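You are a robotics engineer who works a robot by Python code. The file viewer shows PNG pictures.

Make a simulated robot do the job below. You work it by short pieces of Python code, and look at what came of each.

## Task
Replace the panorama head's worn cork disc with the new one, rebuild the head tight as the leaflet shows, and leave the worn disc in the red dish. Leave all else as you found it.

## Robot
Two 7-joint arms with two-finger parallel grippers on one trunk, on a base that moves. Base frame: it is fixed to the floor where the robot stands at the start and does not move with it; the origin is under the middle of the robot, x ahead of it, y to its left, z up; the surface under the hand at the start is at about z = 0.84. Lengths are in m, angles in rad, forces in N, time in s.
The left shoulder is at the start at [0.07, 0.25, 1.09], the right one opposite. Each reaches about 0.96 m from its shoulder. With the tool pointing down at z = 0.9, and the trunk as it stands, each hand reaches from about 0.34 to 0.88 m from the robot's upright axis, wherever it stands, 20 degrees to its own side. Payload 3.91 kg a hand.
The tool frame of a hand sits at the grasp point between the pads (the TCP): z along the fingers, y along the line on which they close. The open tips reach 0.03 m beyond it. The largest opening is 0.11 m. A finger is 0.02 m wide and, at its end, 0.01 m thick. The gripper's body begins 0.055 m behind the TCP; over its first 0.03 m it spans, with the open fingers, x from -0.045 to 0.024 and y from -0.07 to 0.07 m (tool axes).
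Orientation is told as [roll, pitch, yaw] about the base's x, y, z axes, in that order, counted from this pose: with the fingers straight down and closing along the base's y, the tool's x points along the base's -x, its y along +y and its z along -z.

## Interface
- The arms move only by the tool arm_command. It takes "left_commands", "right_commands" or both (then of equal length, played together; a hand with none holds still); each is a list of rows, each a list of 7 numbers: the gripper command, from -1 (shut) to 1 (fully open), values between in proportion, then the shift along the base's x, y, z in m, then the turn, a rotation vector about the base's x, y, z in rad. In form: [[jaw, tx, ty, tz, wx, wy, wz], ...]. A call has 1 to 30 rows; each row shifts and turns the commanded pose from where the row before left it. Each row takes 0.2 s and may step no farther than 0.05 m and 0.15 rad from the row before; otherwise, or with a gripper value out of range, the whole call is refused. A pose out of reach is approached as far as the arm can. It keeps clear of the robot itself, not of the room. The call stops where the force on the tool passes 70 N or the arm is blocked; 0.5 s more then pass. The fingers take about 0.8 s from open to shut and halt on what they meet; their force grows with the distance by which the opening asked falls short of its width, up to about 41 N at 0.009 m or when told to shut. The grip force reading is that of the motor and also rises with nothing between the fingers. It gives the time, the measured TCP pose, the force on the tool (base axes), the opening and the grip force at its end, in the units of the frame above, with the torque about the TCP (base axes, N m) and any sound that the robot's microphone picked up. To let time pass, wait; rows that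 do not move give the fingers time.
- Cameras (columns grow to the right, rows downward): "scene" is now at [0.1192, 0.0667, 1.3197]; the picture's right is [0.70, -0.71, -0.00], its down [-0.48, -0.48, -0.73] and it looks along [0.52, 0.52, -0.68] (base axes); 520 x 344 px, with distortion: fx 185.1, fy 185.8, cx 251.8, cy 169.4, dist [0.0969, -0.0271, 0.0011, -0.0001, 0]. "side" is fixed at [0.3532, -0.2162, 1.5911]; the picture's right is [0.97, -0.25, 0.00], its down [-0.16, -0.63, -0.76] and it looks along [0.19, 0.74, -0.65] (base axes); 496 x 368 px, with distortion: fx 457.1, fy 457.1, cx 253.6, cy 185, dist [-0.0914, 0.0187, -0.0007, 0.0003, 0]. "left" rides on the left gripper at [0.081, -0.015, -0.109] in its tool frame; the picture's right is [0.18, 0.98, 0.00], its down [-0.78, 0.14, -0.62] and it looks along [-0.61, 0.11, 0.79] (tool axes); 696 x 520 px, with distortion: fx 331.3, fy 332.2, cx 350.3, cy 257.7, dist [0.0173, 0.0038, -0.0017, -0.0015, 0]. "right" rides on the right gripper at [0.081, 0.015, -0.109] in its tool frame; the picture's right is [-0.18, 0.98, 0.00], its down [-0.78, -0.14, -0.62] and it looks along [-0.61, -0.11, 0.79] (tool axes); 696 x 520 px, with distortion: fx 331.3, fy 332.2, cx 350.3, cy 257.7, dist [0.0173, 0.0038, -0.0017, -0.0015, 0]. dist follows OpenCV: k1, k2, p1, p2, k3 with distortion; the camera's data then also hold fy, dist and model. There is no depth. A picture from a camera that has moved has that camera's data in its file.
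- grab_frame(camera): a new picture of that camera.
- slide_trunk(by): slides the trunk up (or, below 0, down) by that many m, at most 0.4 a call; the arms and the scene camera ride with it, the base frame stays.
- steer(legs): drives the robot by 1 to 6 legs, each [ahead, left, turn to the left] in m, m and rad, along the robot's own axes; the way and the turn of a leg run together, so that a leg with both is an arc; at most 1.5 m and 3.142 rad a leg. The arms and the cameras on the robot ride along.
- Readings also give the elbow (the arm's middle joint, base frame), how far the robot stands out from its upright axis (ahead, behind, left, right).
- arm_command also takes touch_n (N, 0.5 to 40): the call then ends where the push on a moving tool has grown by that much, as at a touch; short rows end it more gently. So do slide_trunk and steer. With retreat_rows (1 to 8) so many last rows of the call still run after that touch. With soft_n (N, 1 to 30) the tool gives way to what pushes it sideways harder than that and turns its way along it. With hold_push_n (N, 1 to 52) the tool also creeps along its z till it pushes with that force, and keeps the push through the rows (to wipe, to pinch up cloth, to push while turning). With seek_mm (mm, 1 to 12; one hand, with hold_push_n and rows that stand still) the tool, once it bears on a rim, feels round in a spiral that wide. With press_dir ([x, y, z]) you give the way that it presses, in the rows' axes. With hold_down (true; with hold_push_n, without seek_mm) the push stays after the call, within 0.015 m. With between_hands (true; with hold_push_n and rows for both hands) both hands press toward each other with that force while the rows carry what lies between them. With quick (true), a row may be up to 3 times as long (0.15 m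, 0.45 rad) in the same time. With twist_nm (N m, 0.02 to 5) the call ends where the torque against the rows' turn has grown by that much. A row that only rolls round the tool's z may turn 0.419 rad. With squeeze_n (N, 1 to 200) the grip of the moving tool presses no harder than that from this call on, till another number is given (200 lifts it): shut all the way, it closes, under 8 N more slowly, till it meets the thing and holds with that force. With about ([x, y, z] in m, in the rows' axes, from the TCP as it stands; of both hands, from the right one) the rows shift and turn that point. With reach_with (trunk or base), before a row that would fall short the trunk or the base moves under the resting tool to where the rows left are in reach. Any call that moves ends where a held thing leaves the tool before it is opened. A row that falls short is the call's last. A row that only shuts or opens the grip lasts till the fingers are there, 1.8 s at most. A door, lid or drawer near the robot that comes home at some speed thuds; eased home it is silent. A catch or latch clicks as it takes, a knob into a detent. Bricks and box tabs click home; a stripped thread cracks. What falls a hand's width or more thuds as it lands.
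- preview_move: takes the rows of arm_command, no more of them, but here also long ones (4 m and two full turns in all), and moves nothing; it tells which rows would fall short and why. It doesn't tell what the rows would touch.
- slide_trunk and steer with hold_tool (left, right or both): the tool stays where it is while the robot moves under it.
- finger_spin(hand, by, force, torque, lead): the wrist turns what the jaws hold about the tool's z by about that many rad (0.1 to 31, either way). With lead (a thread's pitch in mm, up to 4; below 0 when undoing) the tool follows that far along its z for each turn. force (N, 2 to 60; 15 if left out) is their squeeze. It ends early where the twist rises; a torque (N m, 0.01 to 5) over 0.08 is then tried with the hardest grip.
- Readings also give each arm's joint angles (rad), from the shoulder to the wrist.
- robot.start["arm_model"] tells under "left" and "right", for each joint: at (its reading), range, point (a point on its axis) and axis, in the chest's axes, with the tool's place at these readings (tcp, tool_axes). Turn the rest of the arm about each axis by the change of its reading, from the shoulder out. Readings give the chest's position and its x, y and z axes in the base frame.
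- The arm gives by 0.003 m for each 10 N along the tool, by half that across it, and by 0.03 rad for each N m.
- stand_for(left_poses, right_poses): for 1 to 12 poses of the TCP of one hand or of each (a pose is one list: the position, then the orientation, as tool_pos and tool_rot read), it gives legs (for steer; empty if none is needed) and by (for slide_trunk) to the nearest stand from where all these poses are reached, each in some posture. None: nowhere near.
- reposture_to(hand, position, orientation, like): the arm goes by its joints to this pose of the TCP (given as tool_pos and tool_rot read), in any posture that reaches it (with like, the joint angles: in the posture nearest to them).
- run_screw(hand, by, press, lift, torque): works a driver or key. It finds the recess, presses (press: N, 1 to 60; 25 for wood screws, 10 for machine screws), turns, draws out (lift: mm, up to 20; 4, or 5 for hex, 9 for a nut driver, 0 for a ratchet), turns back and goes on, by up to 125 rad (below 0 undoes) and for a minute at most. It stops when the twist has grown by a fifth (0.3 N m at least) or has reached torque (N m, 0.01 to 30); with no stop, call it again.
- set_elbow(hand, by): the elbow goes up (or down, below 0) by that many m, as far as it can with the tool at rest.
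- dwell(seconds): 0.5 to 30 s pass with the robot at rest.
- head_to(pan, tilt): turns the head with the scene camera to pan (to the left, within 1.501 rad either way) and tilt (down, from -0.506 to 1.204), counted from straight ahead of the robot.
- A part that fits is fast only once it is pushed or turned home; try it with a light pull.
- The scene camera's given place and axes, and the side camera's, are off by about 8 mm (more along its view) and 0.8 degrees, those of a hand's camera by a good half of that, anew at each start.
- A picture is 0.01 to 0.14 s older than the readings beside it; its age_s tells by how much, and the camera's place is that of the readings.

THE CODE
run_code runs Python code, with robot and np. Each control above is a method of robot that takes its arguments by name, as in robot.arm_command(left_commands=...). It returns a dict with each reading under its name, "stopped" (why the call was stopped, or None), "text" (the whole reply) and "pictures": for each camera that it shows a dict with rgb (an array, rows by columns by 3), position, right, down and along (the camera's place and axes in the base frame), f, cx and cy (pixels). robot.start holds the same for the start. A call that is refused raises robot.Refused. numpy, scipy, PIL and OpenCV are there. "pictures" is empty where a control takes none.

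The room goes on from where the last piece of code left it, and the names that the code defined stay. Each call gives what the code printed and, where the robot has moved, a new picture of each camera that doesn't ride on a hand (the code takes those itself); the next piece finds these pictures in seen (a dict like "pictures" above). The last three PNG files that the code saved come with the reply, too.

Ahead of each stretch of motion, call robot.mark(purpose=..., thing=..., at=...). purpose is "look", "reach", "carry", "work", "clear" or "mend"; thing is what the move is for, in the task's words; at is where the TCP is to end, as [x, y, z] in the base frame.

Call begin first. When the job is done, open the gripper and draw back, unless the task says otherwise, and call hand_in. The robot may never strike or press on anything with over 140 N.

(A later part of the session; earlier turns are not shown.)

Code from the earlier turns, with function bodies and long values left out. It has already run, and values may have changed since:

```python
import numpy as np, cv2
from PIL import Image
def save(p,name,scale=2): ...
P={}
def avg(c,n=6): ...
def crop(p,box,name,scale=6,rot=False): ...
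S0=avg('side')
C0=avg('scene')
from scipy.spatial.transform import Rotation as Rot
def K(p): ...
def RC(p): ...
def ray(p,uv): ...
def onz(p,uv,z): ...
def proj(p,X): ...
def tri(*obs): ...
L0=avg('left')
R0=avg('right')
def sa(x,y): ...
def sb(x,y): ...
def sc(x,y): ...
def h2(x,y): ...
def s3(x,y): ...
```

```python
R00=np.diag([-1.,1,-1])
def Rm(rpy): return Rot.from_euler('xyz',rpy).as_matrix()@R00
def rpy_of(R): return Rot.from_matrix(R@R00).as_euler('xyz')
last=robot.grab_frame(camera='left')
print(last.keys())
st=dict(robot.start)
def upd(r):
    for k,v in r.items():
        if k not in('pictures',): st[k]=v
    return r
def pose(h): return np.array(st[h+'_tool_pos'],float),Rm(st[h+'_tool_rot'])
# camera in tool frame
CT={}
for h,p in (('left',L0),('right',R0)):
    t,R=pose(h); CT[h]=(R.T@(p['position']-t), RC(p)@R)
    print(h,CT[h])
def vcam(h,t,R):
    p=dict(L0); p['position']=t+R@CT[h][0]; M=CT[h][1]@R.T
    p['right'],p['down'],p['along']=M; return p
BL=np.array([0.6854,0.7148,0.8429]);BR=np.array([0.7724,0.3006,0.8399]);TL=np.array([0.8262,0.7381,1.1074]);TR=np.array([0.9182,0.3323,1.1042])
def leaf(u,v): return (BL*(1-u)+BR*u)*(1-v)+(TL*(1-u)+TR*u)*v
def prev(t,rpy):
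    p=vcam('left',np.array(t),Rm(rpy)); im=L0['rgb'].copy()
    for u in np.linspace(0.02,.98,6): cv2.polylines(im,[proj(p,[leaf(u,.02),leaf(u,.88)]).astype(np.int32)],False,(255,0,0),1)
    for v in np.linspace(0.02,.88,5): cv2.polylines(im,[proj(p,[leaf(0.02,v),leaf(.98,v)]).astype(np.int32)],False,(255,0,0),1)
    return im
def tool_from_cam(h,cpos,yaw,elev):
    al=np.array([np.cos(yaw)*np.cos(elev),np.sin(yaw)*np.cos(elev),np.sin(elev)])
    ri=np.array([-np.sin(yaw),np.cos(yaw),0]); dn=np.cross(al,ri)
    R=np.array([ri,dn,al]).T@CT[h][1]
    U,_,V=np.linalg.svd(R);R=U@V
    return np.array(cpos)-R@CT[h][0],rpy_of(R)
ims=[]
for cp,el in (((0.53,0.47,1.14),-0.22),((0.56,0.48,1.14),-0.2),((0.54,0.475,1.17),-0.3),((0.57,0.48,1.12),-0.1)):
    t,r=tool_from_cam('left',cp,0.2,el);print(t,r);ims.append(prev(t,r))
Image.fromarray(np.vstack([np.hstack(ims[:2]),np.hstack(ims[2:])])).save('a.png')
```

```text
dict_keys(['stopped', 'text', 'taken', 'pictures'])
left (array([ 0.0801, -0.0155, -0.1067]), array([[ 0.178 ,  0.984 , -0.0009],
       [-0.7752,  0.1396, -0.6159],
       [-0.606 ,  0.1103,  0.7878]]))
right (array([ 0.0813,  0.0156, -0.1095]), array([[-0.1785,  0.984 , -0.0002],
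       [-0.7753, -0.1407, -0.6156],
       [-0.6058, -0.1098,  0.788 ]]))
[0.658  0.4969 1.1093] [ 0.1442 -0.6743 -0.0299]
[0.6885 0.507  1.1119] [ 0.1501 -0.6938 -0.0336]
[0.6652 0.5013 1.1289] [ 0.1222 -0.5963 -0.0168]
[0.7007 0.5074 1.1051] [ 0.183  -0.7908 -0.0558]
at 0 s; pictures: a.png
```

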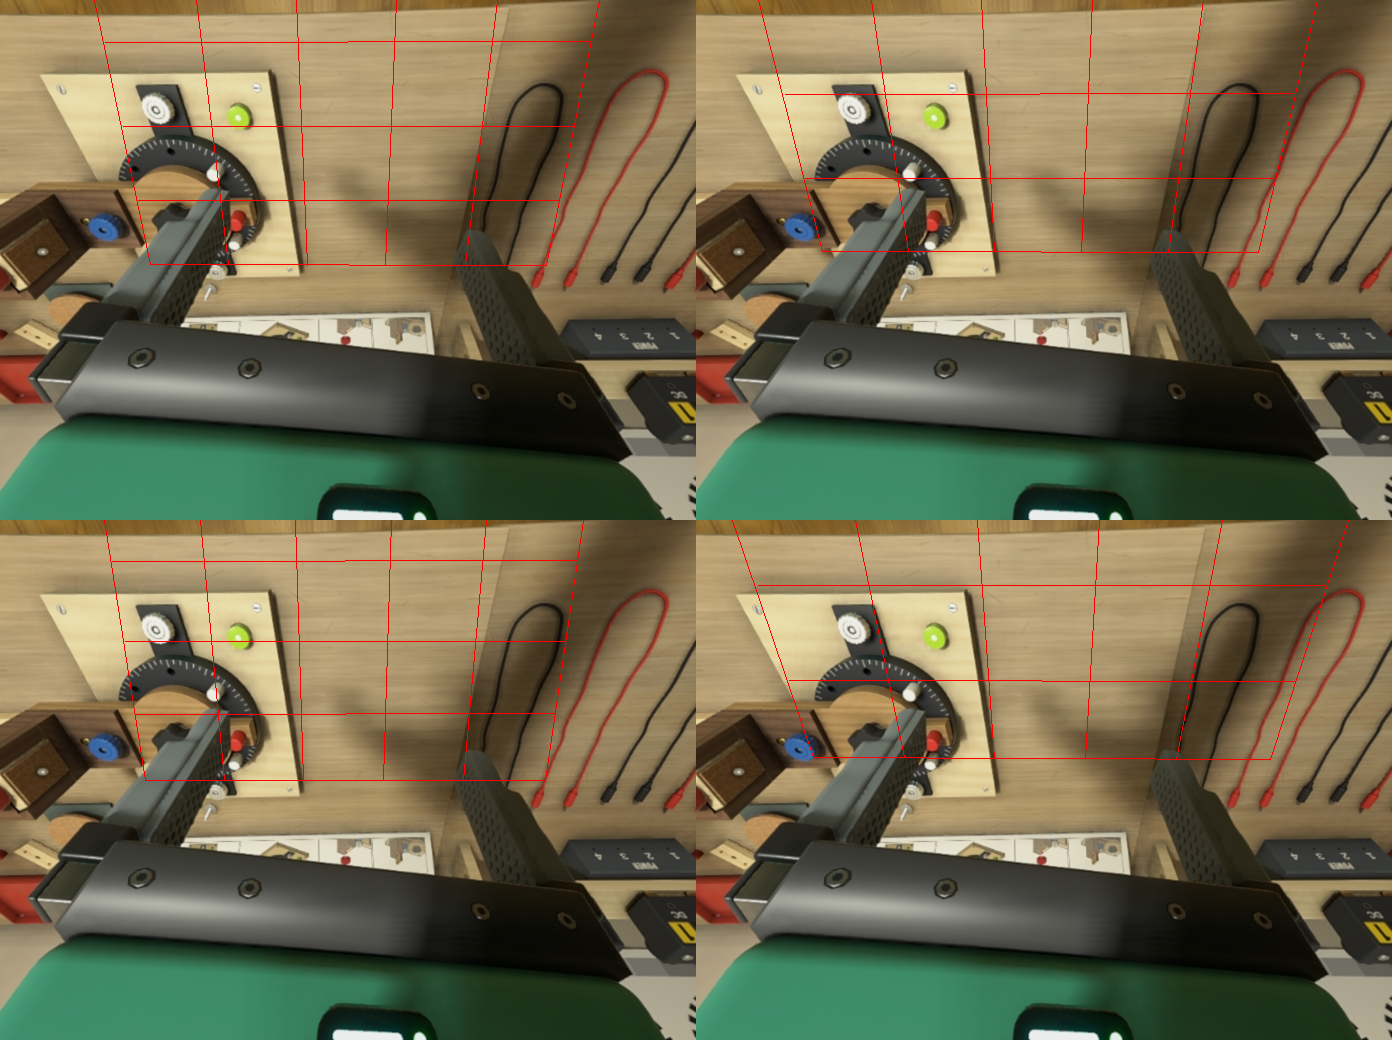

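```python
from scipy.spatial.transform import Slerp
JAW={'left':1.0,'right':1.0}
def jaw_of(w): return float(np.clip(w/0.11*2-1,-1,1))
def rows_path(h,wps,vmax=0.04,wmax=0.12,ease=True,start=None):
    """wps: list of (pos,R,jaw). Rows along the polyline, eased at both ends."""
    p0,R0_=start if start is not None else pose(h); j0=JAW[h]
    Ps=[p0];Rs=[R0_];Js=[j0];T=[0]
    for p,R,j in wps:
        p=np.array(p,float); R=Rs[-1] if R is None else (Rm(R) if np.ndim(R)==1 else R); j=Js[-1] if j is None else j
        d=max(np.linalg.norm(p-Ps[-1])/vmax,Rot.from_matrix(R@Rs[-1].T).magnitude()/wmax,1e-3)
        Ps.append(p);Rs.append(R);Js.append(j);T.append(T[-1]+d)
    T=np.array(T);n=int(np.ceil(T[-1]))
    if ease and n>=2:
        n+=1; w=np.ones(n); w[0]=w[-1]=0.5
    else: w=np.ones(max(n,1))
    s=np.concatenate([[0],np.cumsum(w)])/w.sum()*T[-1]; s[-1]=T[-1]
    Pp=np.array([np.interp(s,T,np.array(Ps)[:,i]) for i in range(3)]).T
    Rr=Slerp(T,Rot.from_matrix(np.array(Rs)))(s); Jj=np.interp(s,T,Js)
    return [[float(Jj[i+1])]+list(map(float,Pp[i+1]-Pp[i]))+list(map(float,(Rr[i+1]*Rr[i].inv()).as_rotvec())) for i in range(len(s)-1)]
def rep(r,h):
    print('t',r['time'],'stop',r['stopped'],'| pos',r[h+'_tool_pos'],'rot',r[h+'_tool_rot'],'F',r[h+'_force'],'T',r[h+'_wrist_torque'],'w',r[h+'_grip_width'],'gf',r[h+'_gripper_force'])
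    ex=[l for l in r['text'].split('\n') if not l.startswith(('time','left_','right_','trunk','robot x','stands','chest','head pan'))]
    if ex: print('   ',' / '.join(ex))
def cmd(h,rows,**kw):
    r=upd(robot.arm_command(**{h+'_commands':rows},**kw)); JAW[h]=rows[-1][0]; rep(r,h); return r
def go(h,wps,vmax=0.04,wmax=0.12,ease=True,**kw):
    return cmd(h,rows_path(h,wps,vmax,wmax,ease),**kw)
def pv(h,wps,**k):
    print(robot.preview_move(**{h+'_commands':rows_path(h,wps,**k)})['text'])
t,r=tool_from_cam('left',(0.54,0.472,1.125),0.2,-0.25);print(t,r)
pv('left',[(t,r,None)])
robot.mark(purpose='look',thing='leaflet',at=list(map(float,t)))
res=go('left',[(t,r,None)])
print(res['pictures'].keys())
L1=avg('left',8)
crop(L1,(80,0,360,300),'a.png',5,True)
crop(L1,(340,0,620,300),'b.png',5,True)
crop(L1,(0,0,696,520),'c.png',2,True)
```

```text
[0.667  0.4987 1.0904] [ 0.1356 -0.6451 -0.0246]
every row is in reach
t 2.7 stop None | pos [0.6661, 0.4963, 1.0909] rot [0.131, -0.646, -0.024] F [-0.2, 0.2, 0.1] T [0.01, 0.02, 0.01] w 0.1098 gf 0.1
    left joints allow a turn about the tool's z of: [3.491, -2.443]
dict_keys([])
at 3 s; pictures: scene, side, a.png, b.png, c.png
```

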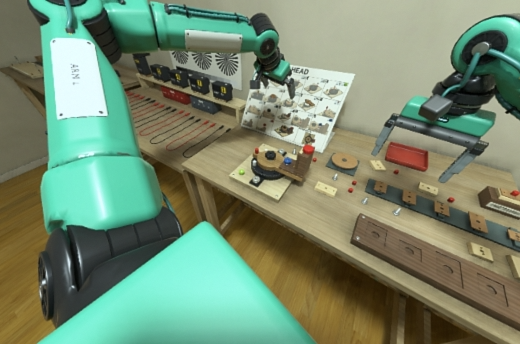

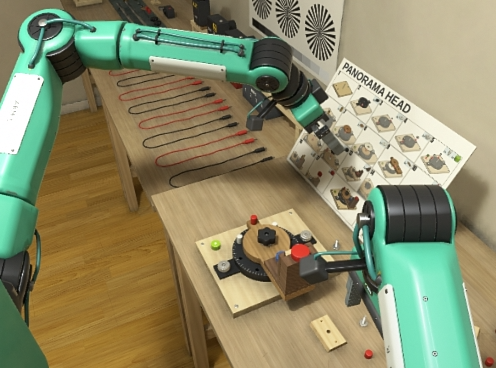

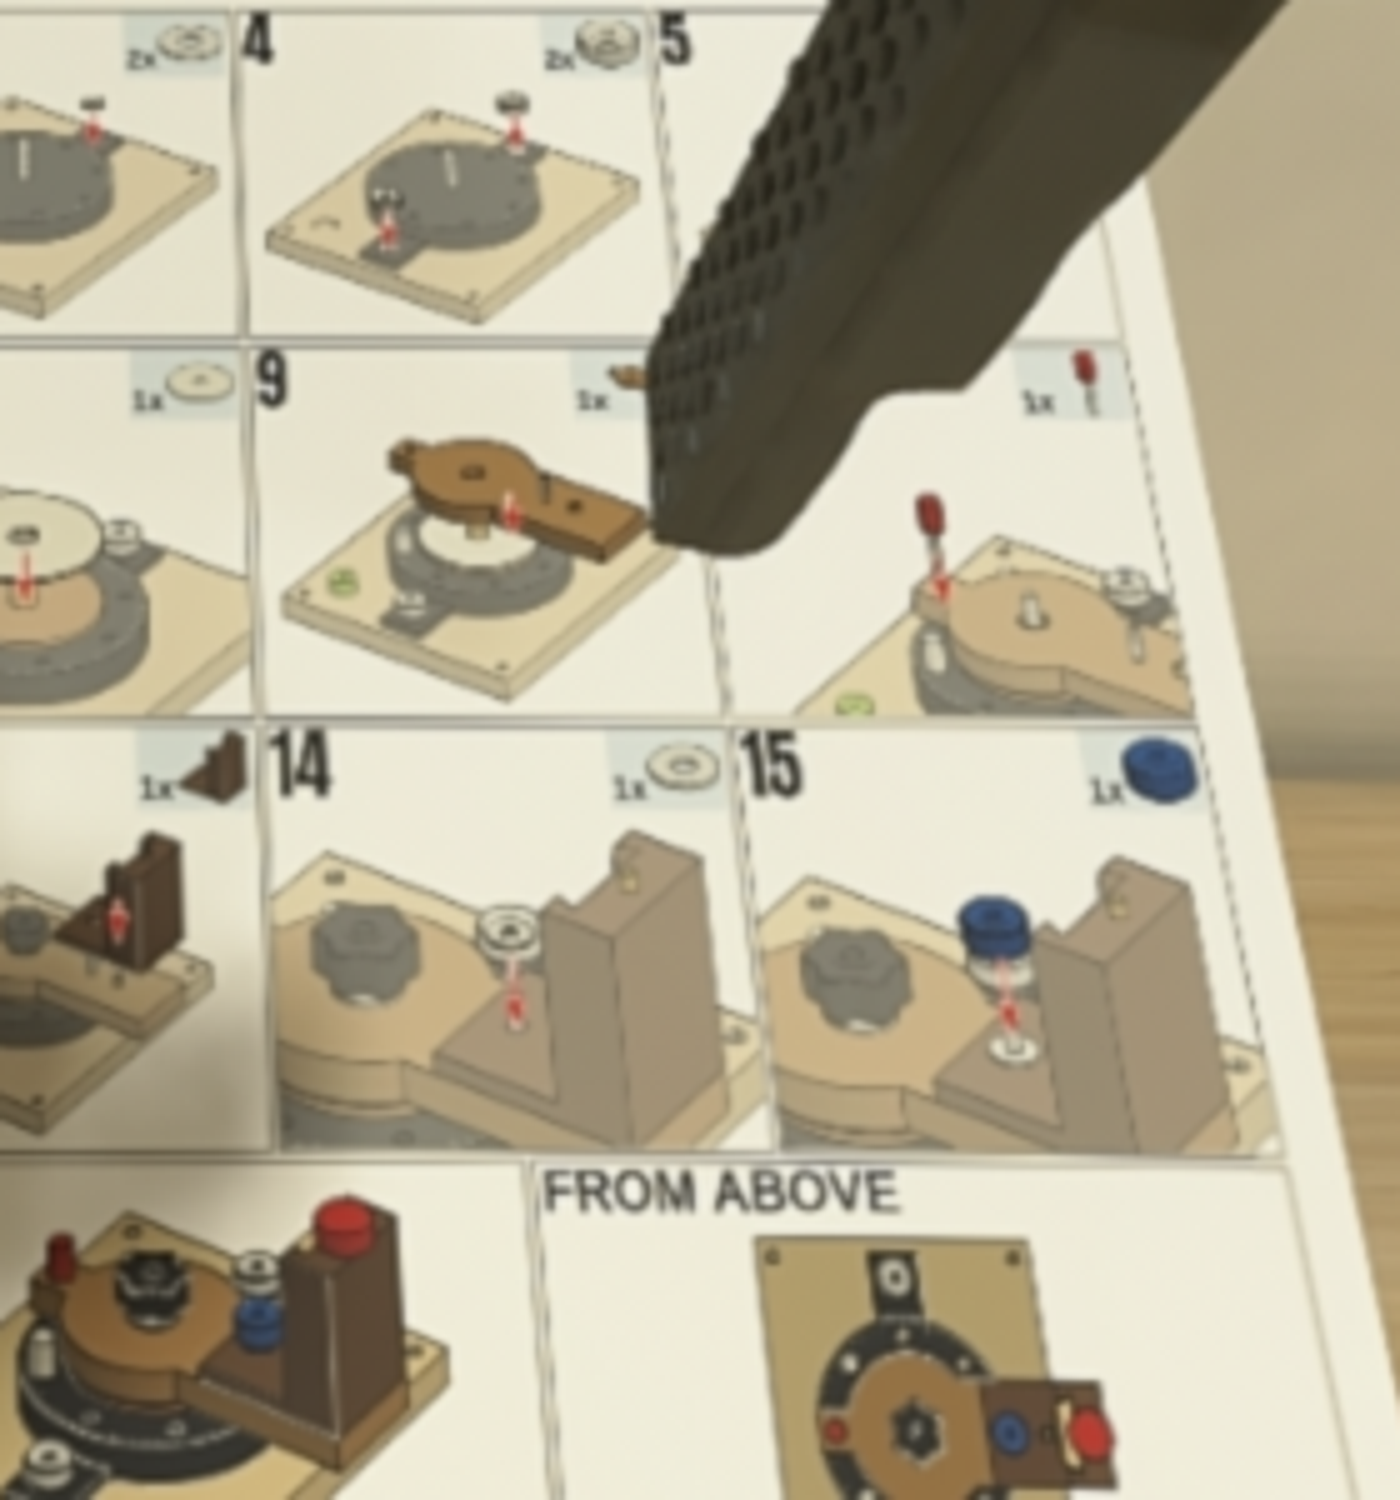

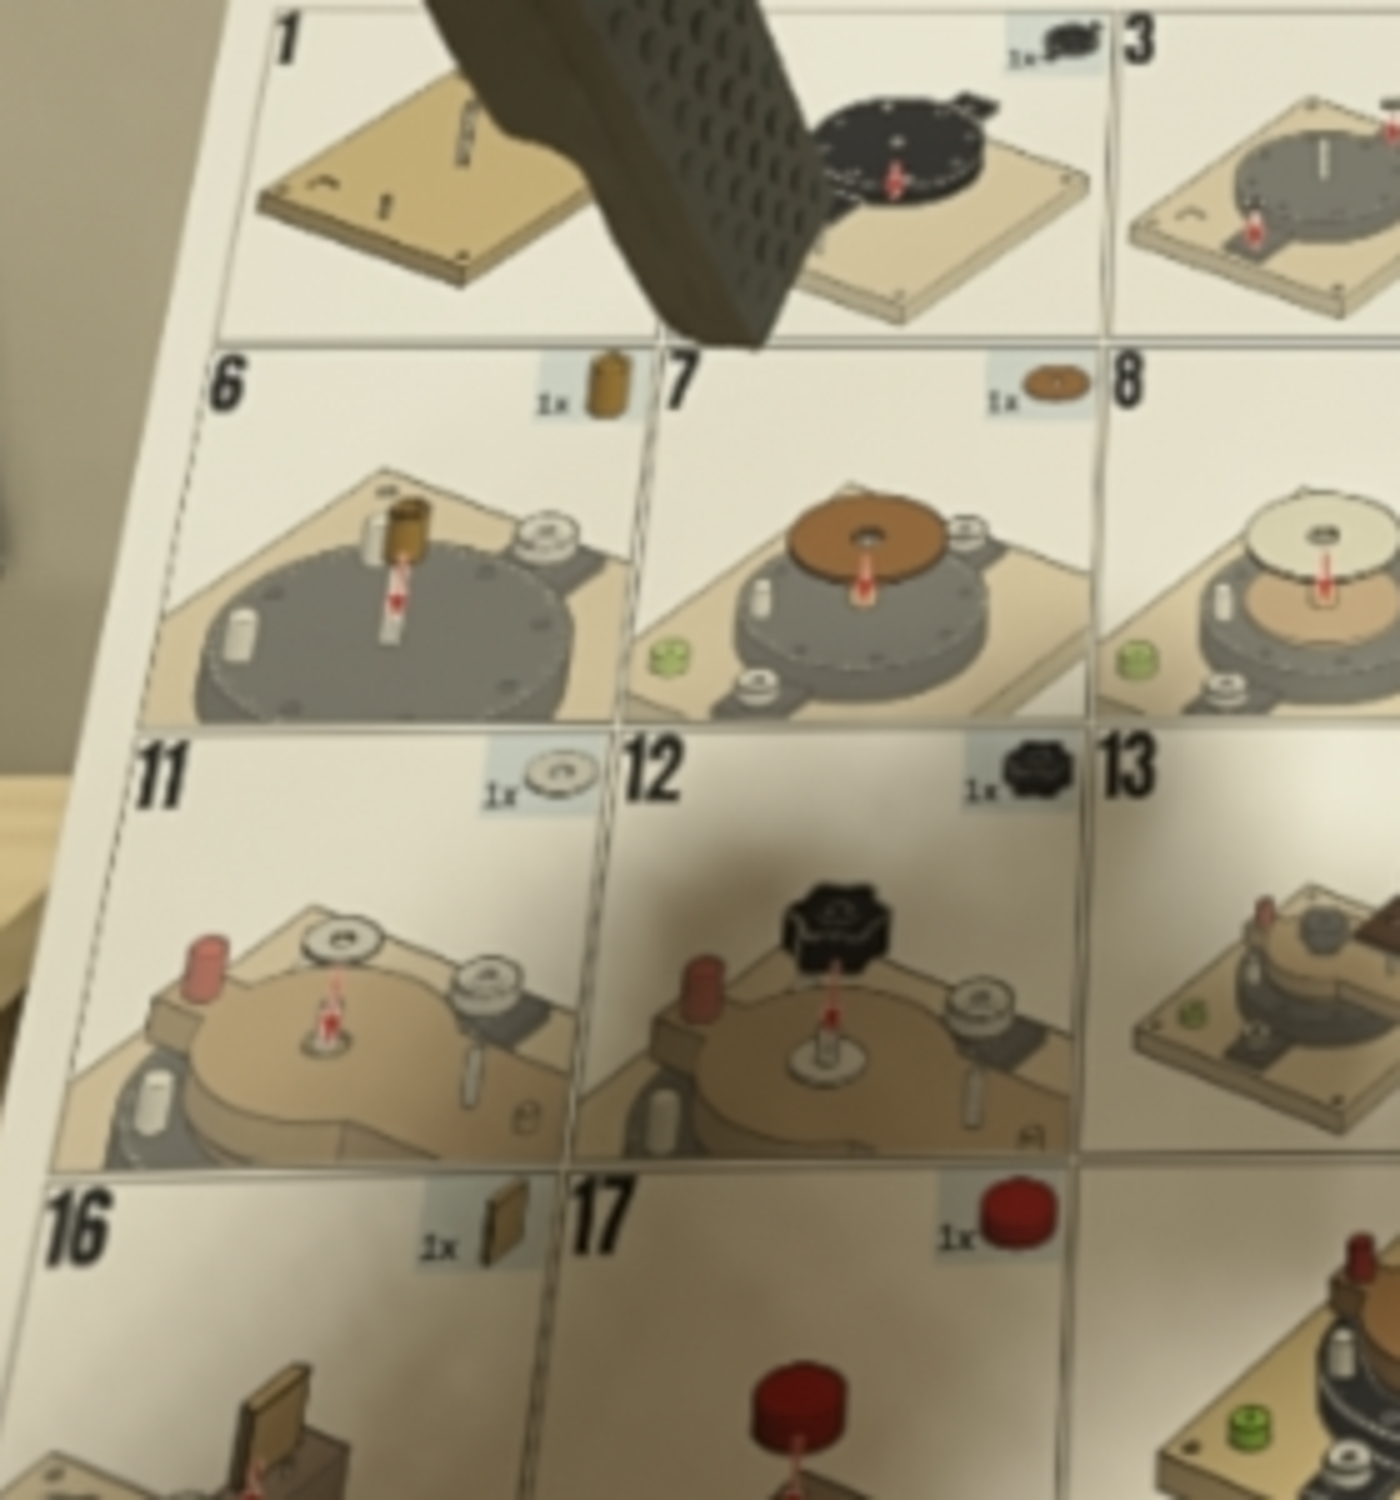

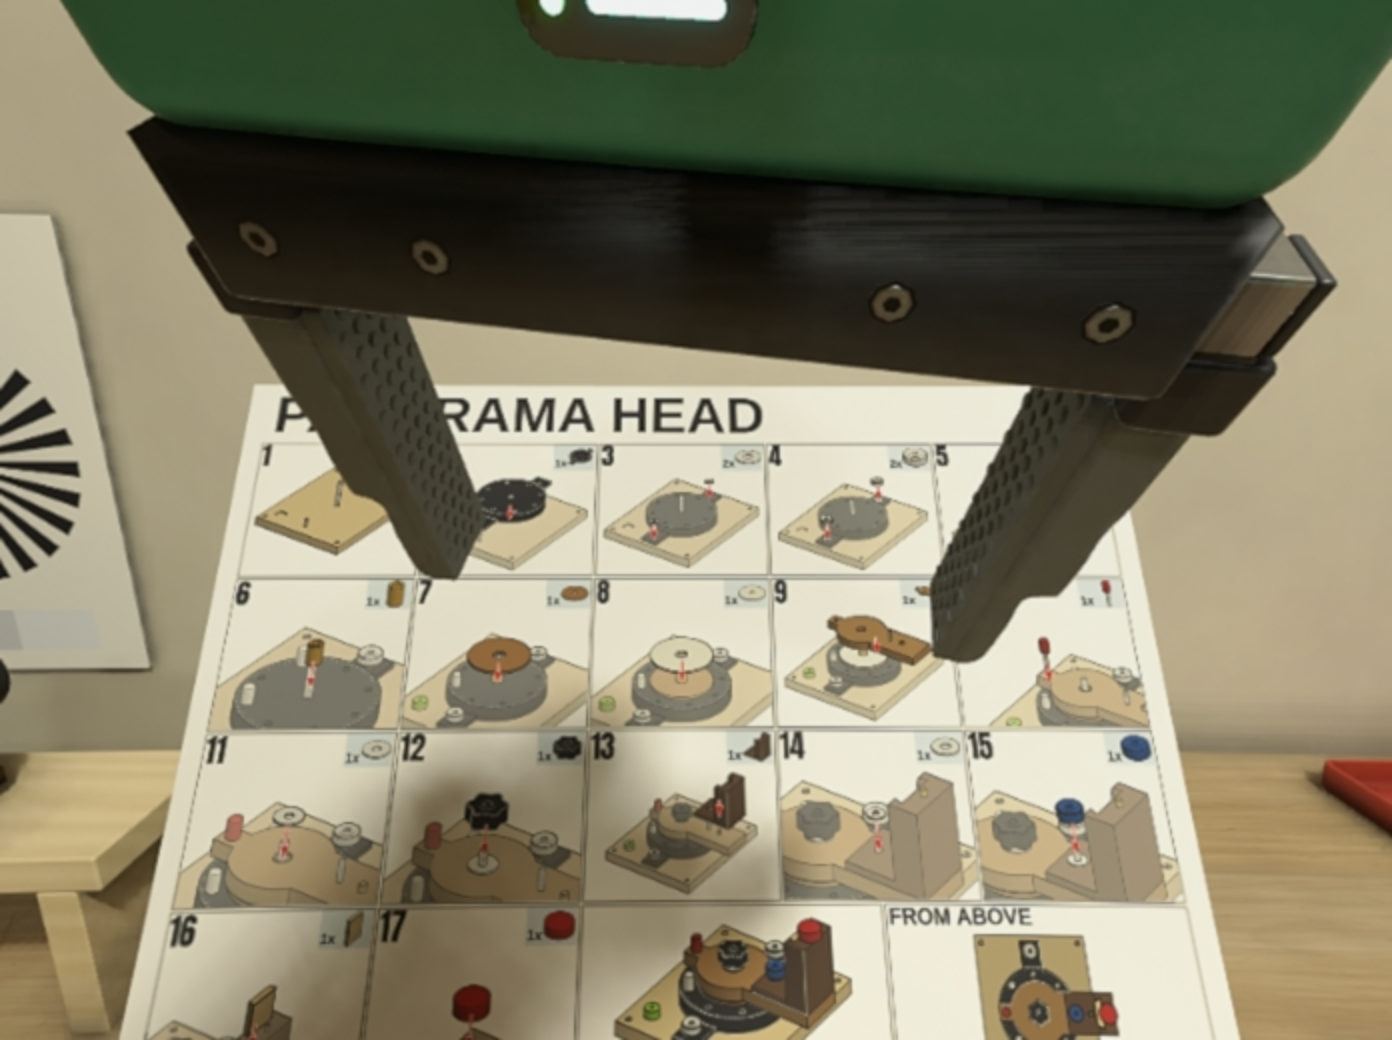

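```python
L1b=avg('left',16)
im=L1b['rgb'][::-1,::-1].copy()
def sharp(a,s=1.0,k=1.2):
    a=a.astype(np.float32); return np.clip(a+k*(a-cv2.GaussianBlur(a,(0,0),s)),0,255).astype(np.uint8)
ims=sharp(im)
crop(ims,(100,285,300,455),'a.png',7.5)
crop(ims,(385,285,600,455),'b.png',7)
crop(ims,(295,440,600,520),'c.png',5)
```

```text
at 3 s; pictures: a.png, b.png, c.png
```

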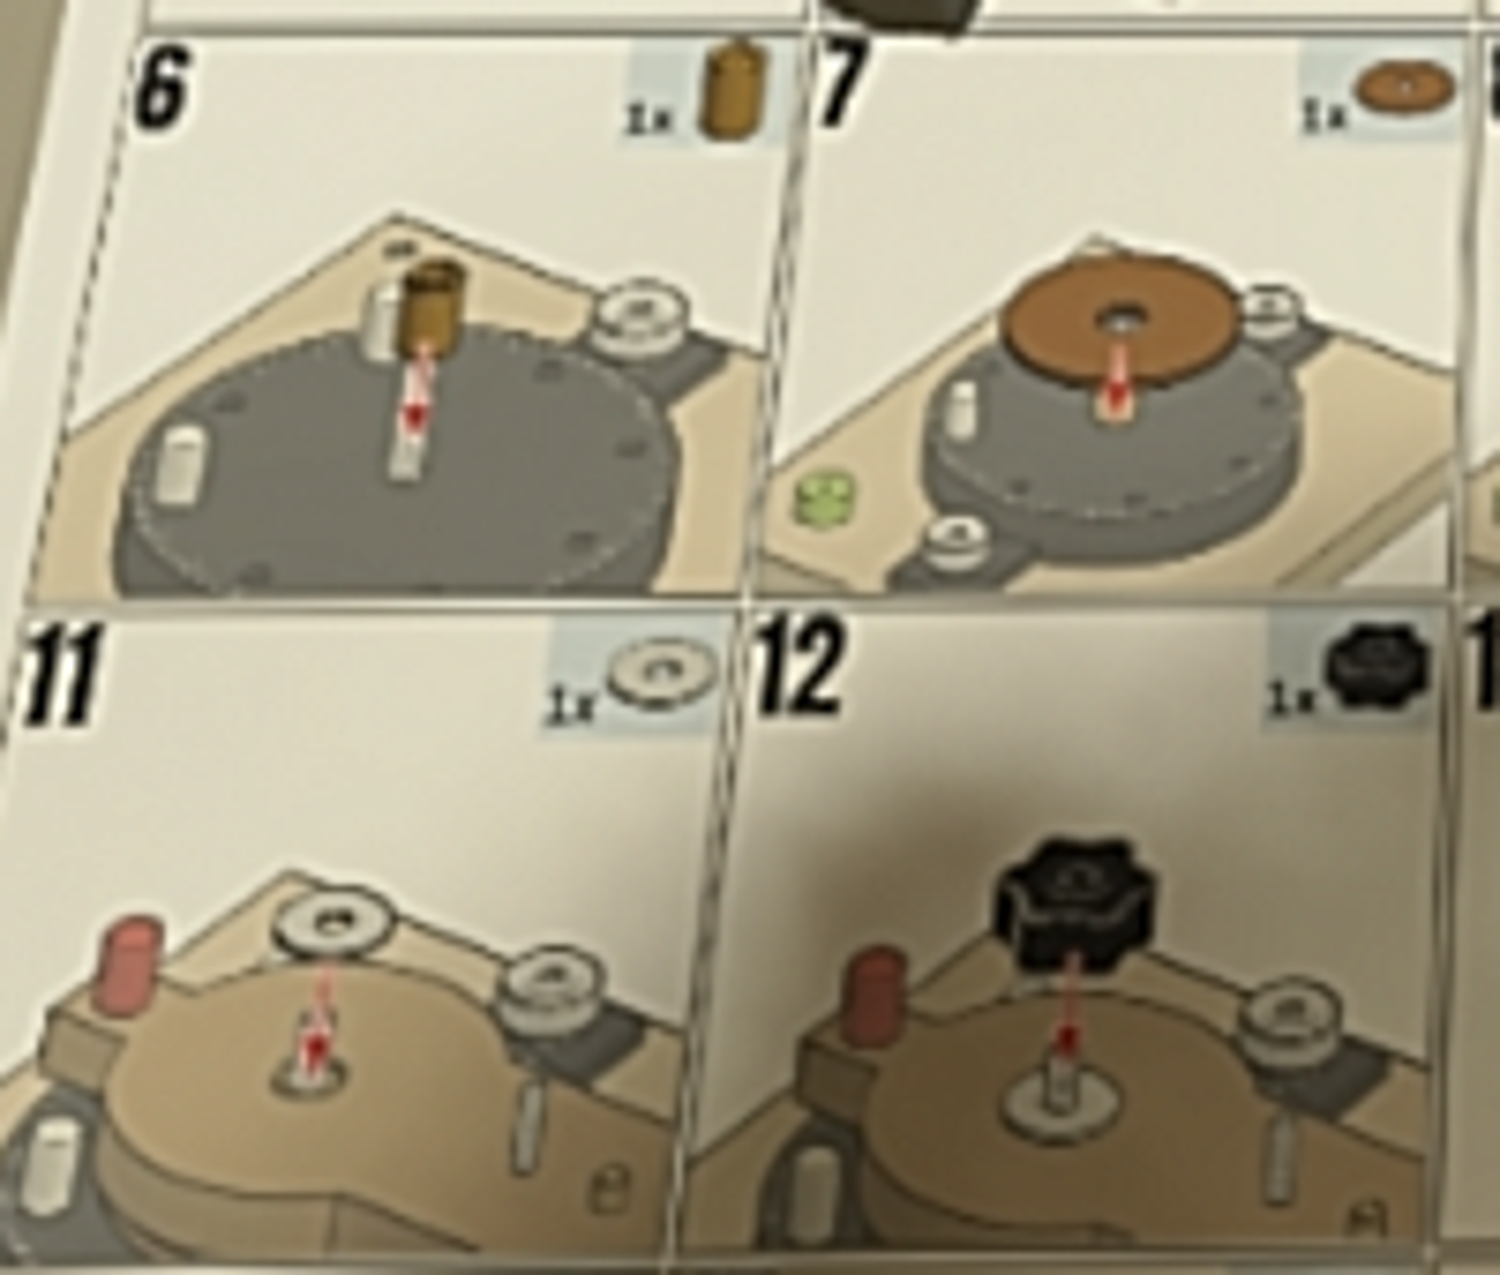

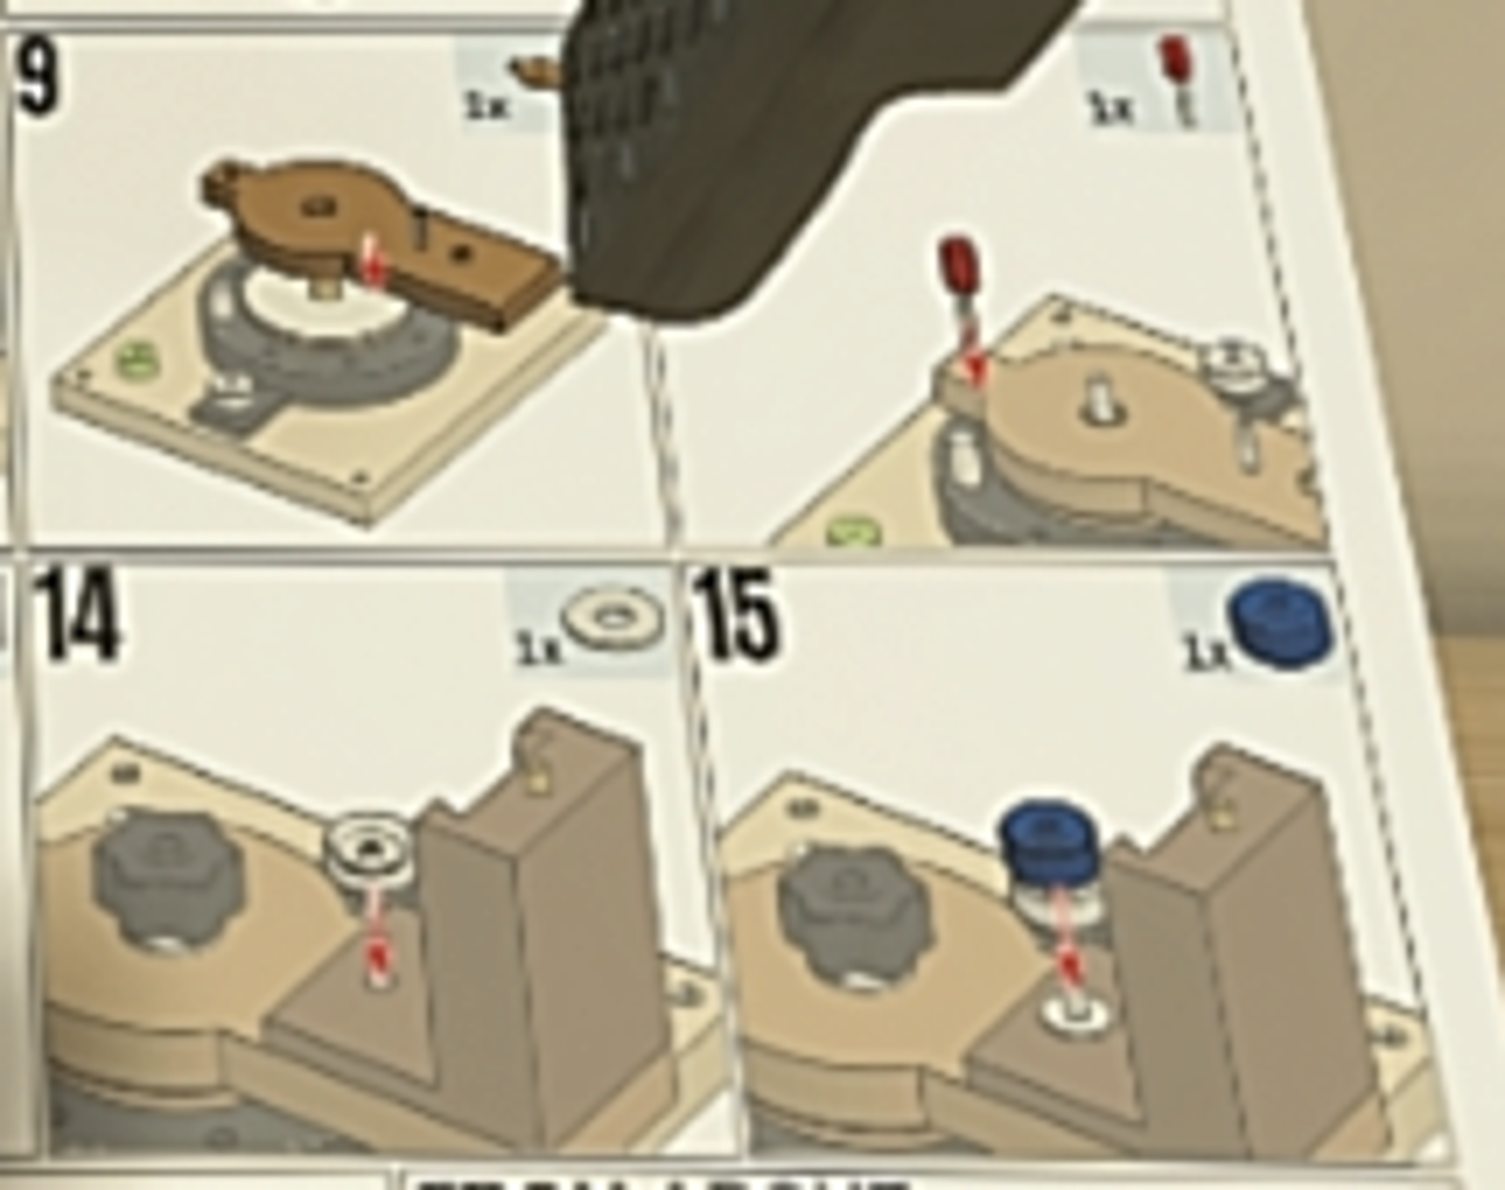

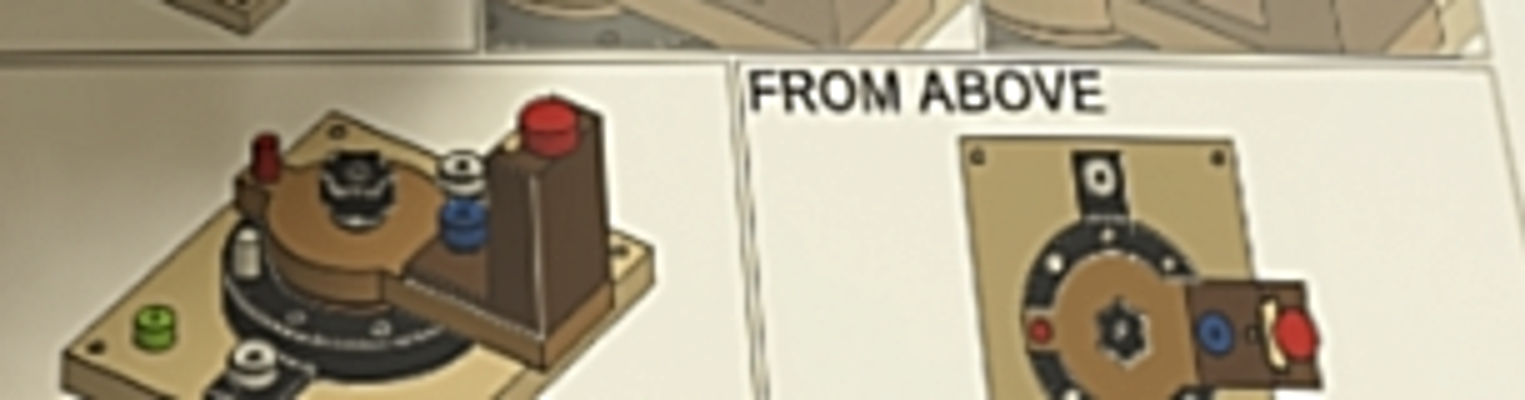

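```python
ZT=0.842
e1=onz(L0,h2(20,30),ZT);e2=onz(L0,h2(1015,14),ZT);e3=onz(R0,h2(5,185),ZT);e4=onz(R0,h2(320,5),ZT)
print('edge',e1,e2,e3,e4, onz(S0,(153,195),ZT),onz(S0,(232,367),ZT))
print('left edge',onz(L0,h2(880,620),ZT))
for n,uv in dict(dFL=(1162,207),dBL=(1200,88),dBR=(1457,146),dFR=(1448,278),disc=(872,210),m1=(742,250),m2=(937,322),m3=(975,216)).items():
    print(n,onz(C0,(220+uv[0]/7-.5,130+uv[1]/7-.5),0.86 if n[0]=='d' else ZT))
print('dish BL',tri((C0,(220+1200/7-.5,130+88/7-.5)),(L1,(695.5-1325/2,519.5-763/2))))
print('mat FL',tri((R0,(696-790/5-.5,330-660/5-.5)),(L0,(330-980/4.5-.5,320-160/4.5-.5))))
print('legs',onz(C0,s3(1190,1020),0.0),onz(C0,s3(1190,1020),0.3),onz(C0,s3(1190,900),0.7))
yaw=0.2
print(robot.stand_for(left_poses=[[0.533,0.388,0.93,0,0,yaw],[0.55,0.32,1.02,0,0,yaw],[0.45,0.55,0.87,0,0,yaw]],right_poses=[[0.533,0.388,0.91,0,0,yaw],[0.95,0.054,0.88,0,0,yaw],[0.773,0.208,0.88,0,0,yaw]]))
print(robot.stand_for(left_poses=[[0.533,0.388,0.93,0,0,yaw],[0.95,0.054,0.88,0,0,0],[0.45,0.55,0.87,0,0,yaw]],right_poses=[[0.56,0.27,0.98,0,0,yaw]]))
save(seen['side'],'a.png',3)
crop(C0,(150,150,520,344),'b.png',4)
```

```text
edge [0.3981 0.2489 0.842 ] [0.3145 0.6604 0.842 ] [ 0.5096 -0.2562  0.842 ] [ 0.4723 -0.0795  0.842 ] [0.3196 0.6634 0.842 ] [0.4135 0.1734 0.842 ]
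left edge [0.6766 0.7304 0.842 ]
dFL [0.8642 0.1009 0.86  ]
dBL [0.9957 0.1233 0.86  ]
dBR [1.0262 0.0097 0.86  ]
dFR [ 0.898  -0.0124  0.86  ]
disc [0.7585 0.2057 0.86  ]
m1 [0.7027 0.2451 0.842 ]
m2 [0.7199 0.1485 0.842 ]
m3 [0.8169 0.1695 0.842 ]
dish BL (array([1.0243, 0.1248, 0.8502]), [array([ 0.7, -1. ]), array([-0.3, -3.5])])
mat FL (array([0.7086, 0.251 , 0.8425]), [array([ 0., -0.]), array([-0., -0.])])
legs [ 0.7488 -0.34    0.    ] [ 0.6056 -0.2475  0.3   ] [ 0.5034 -0.1014  0.7   ]
{'stopped': None, 'text': 'legs: [[0.225, 0.075, 0.0], [0.0, 0.0, 0.262]]\nby: 0.0', 'legs': [[0.225, 0.075, 0.0], [0.0, 0.0, 0.262]], 'by': 0.0, 'pictures': {}}
{'stopped': None, 'text': 'legs: [[0.225, 0.0, 0.0]]\nby: -0.1', 'legs': [[0.225, 0.0, 0.0]], 'by': -0.1, 'pictures': {}}
at 3 s; pictures: scene, side, a.png, b.png
```

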